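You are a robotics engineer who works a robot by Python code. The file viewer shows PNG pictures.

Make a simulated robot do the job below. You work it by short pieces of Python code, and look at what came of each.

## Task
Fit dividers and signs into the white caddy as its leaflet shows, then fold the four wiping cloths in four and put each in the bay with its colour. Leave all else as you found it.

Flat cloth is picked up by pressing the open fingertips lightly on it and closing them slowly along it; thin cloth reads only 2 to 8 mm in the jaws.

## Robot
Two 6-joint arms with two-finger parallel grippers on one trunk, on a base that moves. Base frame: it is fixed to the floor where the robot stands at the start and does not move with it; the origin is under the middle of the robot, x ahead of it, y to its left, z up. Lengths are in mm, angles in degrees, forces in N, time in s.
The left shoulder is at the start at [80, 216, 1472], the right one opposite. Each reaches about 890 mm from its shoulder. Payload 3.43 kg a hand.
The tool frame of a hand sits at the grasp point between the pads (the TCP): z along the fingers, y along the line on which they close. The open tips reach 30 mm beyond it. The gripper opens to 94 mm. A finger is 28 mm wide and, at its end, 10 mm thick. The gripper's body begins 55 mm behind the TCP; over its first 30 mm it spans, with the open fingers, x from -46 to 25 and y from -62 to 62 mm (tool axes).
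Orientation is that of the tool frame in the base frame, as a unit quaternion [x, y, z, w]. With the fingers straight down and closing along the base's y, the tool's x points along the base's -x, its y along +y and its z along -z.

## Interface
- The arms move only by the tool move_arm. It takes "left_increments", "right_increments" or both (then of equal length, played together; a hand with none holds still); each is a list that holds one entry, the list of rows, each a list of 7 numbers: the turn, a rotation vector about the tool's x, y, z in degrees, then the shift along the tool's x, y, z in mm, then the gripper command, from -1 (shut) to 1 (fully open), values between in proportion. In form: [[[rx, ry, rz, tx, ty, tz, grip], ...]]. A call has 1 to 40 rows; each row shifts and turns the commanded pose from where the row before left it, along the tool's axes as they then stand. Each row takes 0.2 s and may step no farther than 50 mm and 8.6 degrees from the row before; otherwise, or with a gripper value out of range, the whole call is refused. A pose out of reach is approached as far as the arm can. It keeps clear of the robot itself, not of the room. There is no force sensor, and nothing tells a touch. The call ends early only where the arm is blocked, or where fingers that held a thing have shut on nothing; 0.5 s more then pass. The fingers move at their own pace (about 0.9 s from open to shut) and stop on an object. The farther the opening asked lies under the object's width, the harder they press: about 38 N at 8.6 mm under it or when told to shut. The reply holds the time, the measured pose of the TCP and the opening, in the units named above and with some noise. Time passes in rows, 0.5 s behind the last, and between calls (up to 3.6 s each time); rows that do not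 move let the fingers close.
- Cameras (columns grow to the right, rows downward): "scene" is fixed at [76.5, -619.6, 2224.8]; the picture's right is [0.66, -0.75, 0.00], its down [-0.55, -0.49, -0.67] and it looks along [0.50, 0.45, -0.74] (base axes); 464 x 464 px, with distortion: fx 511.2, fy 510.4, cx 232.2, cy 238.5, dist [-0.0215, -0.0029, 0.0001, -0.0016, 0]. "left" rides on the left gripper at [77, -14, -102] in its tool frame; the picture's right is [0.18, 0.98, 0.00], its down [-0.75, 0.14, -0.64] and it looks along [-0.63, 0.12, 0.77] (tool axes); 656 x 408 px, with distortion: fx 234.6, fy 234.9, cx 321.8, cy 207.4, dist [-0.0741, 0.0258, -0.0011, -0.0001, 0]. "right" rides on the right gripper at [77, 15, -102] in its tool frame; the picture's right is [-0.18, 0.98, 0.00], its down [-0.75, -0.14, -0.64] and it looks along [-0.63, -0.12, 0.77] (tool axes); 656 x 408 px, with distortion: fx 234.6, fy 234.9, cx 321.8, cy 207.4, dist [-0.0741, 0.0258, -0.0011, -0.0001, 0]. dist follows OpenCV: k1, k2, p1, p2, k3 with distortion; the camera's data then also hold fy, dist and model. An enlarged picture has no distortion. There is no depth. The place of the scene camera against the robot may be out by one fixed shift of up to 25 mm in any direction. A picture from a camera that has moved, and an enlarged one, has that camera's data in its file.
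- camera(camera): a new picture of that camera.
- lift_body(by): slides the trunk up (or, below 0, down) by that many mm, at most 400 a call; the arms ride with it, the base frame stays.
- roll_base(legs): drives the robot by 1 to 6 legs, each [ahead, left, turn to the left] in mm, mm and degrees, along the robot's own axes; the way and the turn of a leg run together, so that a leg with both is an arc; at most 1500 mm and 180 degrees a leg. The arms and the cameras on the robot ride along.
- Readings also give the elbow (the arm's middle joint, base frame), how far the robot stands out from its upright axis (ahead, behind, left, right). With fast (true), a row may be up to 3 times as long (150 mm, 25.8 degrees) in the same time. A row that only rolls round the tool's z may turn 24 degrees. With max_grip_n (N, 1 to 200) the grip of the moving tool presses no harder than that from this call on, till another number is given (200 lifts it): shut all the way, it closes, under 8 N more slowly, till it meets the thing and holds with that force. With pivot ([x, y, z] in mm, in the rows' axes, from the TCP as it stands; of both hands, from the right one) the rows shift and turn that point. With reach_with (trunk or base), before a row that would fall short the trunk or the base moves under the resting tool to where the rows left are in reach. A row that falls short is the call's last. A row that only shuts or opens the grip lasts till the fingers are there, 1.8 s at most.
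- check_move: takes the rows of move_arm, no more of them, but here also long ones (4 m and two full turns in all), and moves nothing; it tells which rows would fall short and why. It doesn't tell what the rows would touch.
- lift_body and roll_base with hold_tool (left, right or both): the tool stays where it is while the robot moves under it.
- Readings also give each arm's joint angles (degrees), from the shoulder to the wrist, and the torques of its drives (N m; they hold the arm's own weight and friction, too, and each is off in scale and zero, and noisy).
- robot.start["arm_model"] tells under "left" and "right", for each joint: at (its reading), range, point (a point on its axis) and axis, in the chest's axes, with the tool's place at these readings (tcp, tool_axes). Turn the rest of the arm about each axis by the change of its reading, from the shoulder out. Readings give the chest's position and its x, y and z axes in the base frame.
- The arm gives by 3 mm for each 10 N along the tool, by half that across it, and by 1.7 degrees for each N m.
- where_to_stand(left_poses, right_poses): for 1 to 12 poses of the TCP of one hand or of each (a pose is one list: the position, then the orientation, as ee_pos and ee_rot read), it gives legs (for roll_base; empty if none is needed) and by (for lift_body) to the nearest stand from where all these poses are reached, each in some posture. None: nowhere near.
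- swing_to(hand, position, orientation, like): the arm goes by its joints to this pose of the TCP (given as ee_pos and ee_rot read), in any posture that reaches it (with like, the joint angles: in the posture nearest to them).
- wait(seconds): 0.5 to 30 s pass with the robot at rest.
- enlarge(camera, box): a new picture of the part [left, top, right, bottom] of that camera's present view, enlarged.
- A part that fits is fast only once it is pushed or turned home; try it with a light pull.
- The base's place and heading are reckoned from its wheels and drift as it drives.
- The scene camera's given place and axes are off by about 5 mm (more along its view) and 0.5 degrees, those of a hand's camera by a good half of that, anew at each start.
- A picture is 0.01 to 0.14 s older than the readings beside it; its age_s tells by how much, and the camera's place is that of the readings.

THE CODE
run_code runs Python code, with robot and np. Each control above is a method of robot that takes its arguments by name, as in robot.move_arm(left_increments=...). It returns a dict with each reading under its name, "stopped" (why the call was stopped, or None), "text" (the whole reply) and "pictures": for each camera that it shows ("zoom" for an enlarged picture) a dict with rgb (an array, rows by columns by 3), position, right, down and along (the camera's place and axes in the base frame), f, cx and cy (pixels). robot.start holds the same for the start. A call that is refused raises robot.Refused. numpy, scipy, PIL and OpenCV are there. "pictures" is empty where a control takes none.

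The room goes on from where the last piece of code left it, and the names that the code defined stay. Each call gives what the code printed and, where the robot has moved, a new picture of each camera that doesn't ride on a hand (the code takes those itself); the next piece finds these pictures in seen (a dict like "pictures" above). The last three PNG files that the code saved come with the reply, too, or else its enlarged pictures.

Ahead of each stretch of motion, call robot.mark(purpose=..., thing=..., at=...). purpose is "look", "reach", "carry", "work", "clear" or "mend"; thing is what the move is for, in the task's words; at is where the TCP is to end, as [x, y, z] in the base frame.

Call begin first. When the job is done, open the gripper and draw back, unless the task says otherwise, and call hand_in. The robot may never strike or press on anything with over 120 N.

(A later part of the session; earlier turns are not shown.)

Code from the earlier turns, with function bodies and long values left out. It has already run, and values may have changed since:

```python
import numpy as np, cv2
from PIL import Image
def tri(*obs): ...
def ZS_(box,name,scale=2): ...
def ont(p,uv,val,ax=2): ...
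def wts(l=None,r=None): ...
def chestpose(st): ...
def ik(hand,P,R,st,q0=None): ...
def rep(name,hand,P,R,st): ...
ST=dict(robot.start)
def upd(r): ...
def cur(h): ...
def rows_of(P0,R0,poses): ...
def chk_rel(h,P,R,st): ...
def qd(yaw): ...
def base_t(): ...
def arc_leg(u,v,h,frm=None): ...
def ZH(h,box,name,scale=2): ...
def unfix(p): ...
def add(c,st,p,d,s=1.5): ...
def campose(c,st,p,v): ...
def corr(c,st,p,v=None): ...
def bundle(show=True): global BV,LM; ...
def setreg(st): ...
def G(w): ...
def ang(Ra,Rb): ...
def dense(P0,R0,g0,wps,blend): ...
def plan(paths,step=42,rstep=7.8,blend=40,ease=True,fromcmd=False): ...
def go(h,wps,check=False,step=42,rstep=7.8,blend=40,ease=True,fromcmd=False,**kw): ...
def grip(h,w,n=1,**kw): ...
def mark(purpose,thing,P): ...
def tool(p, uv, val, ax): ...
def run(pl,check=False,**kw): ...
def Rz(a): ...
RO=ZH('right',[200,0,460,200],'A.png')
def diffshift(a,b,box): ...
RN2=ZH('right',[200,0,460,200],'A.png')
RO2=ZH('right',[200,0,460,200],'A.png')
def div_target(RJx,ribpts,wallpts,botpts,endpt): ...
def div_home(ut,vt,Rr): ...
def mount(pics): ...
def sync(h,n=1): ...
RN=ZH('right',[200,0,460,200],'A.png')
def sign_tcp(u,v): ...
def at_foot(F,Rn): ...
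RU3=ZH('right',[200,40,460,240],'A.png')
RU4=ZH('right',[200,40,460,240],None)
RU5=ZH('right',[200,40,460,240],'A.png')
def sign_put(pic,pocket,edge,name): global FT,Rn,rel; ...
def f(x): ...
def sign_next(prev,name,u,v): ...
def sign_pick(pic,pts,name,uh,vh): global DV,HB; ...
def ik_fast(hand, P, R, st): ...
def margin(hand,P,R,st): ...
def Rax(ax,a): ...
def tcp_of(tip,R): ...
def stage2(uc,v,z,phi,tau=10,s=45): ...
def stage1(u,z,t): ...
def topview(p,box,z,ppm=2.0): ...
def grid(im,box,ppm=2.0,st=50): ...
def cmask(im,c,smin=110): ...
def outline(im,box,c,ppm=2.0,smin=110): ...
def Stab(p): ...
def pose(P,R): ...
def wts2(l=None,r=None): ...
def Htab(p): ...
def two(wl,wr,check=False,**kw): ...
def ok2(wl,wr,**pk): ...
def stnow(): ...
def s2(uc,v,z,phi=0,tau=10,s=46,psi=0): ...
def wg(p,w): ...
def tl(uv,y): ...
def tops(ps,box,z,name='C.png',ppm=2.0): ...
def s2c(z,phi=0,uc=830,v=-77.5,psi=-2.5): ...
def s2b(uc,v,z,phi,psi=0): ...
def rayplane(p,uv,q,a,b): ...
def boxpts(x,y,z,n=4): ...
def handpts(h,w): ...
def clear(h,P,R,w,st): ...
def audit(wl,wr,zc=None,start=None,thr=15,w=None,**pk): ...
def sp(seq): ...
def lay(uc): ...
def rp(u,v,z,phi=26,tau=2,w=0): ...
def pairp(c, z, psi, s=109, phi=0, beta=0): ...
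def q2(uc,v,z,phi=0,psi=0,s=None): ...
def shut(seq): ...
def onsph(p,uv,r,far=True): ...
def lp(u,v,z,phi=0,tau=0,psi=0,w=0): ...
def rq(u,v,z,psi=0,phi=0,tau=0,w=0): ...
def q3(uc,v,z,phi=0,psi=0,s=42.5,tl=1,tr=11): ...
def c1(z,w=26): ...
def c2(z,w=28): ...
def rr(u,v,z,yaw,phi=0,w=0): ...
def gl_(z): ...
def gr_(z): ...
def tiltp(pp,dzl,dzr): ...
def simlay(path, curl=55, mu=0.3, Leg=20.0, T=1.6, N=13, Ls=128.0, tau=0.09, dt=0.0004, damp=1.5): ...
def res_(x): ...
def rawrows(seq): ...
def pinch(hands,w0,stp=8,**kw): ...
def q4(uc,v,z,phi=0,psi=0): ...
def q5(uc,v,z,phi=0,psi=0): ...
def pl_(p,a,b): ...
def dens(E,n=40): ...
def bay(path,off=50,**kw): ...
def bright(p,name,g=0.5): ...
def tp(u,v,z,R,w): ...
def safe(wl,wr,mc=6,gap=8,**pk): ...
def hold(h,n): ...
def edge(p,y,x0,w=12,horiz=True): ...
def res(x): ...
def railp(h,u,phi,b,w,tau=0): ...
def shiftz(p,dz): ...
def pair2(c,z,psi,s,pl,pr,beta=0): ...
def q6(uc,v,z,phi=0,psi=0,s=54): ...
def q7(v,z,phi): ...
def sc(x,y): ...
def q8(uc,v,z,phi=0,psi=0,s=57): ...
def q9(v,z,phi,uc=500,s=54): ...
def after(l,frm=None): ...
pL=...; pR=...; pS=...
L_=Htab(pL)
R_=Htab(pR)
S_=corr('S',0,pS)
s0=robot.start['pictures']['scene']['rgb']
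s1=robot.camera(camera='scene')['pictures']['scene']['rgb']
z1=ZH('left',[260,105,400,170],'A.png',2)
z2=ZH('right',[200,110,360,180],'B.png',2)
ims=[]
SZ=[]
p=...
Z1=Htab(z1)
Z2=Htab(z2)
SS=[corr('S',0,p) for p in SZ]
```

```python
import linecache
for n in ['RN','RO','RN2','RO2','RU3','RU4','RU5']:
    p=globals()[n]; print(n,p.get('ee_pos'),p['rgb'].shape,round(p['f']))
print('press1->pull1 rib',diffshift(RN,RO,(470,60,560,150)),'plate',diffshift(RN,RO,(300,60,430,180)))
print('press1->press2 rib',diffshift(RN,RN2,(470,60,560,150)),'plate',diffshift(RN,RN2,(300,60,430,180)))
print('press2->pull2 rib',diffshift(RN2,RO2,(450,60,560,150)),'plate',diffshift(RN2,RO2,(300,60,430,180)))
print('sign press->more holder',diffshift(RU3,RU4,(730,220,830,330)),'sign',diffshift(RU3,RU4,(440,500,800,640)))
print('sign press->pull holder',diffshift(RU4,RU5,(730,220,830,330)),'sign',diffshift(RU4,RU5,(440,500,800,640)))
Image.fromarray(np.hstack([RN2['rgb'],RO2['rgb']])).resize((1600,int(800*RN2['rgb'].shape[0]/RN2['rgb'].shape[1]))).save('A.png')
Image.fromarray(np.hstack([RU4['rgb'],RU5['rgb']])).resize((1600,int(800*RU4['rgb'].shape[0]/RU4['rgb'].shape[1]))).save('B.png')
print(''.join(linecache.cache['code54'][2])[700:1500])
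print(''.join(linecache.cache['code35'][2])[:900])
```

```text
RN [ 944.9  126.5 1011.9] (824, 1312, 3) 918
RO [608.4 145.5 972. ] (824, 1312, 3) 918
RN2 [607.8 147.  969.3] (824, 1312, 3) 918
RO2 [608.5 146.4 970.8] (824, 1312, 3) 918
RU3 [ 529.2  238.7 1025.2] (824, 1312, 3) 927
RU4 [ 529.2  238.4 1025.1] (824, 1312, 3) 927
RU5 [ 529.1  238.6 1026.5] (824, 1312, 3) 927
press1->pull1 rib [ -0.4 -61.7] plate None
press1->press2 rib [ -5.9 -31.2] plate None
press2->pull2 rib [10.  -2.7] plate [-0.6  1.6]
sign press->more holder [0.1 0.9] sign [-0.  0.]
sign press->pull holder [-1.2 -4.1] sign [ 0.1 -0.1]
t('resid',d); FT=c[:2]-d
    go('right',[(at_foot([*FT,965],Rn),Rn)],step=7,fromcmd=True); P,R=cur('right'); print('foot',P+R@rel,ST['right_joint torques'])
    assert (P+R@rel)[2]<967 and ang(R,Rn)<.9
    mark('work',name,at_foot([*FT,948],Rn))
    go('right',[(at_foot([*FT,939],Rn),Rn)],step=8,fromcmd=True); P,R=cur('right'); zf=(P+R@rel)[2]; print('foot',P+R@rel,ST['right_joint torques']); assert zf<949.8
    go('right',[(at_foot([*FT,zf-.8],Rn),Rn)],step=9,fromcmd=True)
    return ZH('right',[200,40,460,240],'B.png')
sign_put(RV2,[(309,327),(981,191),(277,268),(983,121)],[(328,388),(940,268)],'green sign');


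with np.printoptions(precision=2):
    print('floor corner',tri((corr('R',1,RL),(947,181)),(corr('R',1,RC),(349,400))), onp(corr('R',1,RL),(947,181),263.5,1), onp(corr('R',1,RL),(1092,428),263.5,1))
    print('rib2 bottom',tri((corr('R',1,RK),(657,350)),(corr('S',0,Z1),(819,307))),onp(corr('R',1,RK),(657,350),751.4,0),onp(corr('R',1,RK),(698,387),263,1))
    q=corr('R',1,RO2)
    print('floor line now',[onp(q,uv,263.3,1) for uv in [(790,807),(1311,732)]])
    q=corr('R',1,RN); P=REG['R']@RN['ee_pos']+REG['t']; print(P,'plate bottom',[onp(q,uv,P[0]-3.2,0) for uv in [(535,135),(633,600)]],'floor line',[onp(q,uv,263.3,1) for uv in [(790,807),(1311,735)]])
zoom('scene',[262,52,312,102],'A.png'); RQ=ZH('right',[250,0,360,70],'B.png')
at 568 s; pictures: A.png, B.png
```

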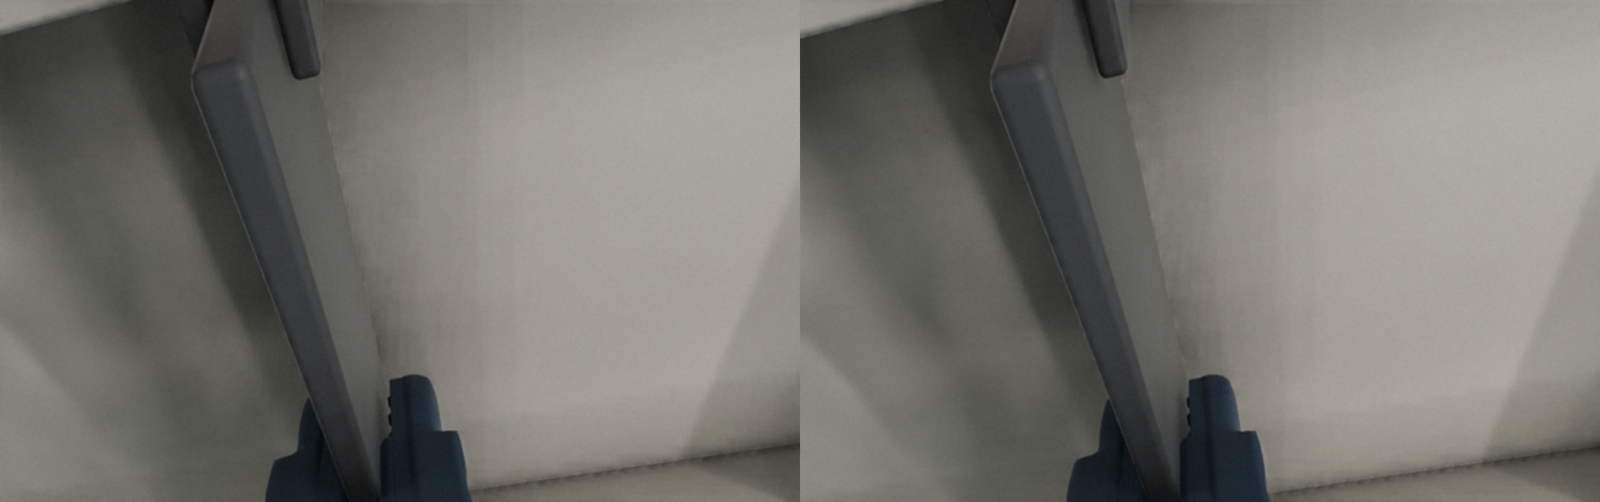

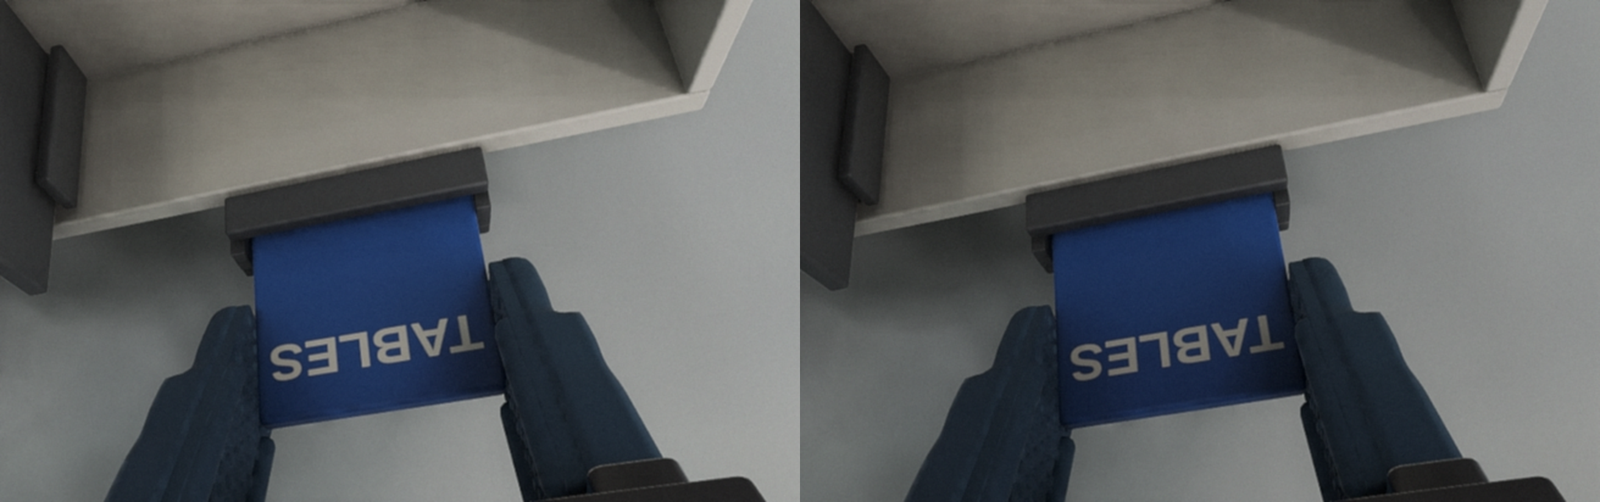

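Request:
hand_in()

```text
Handed in.
```

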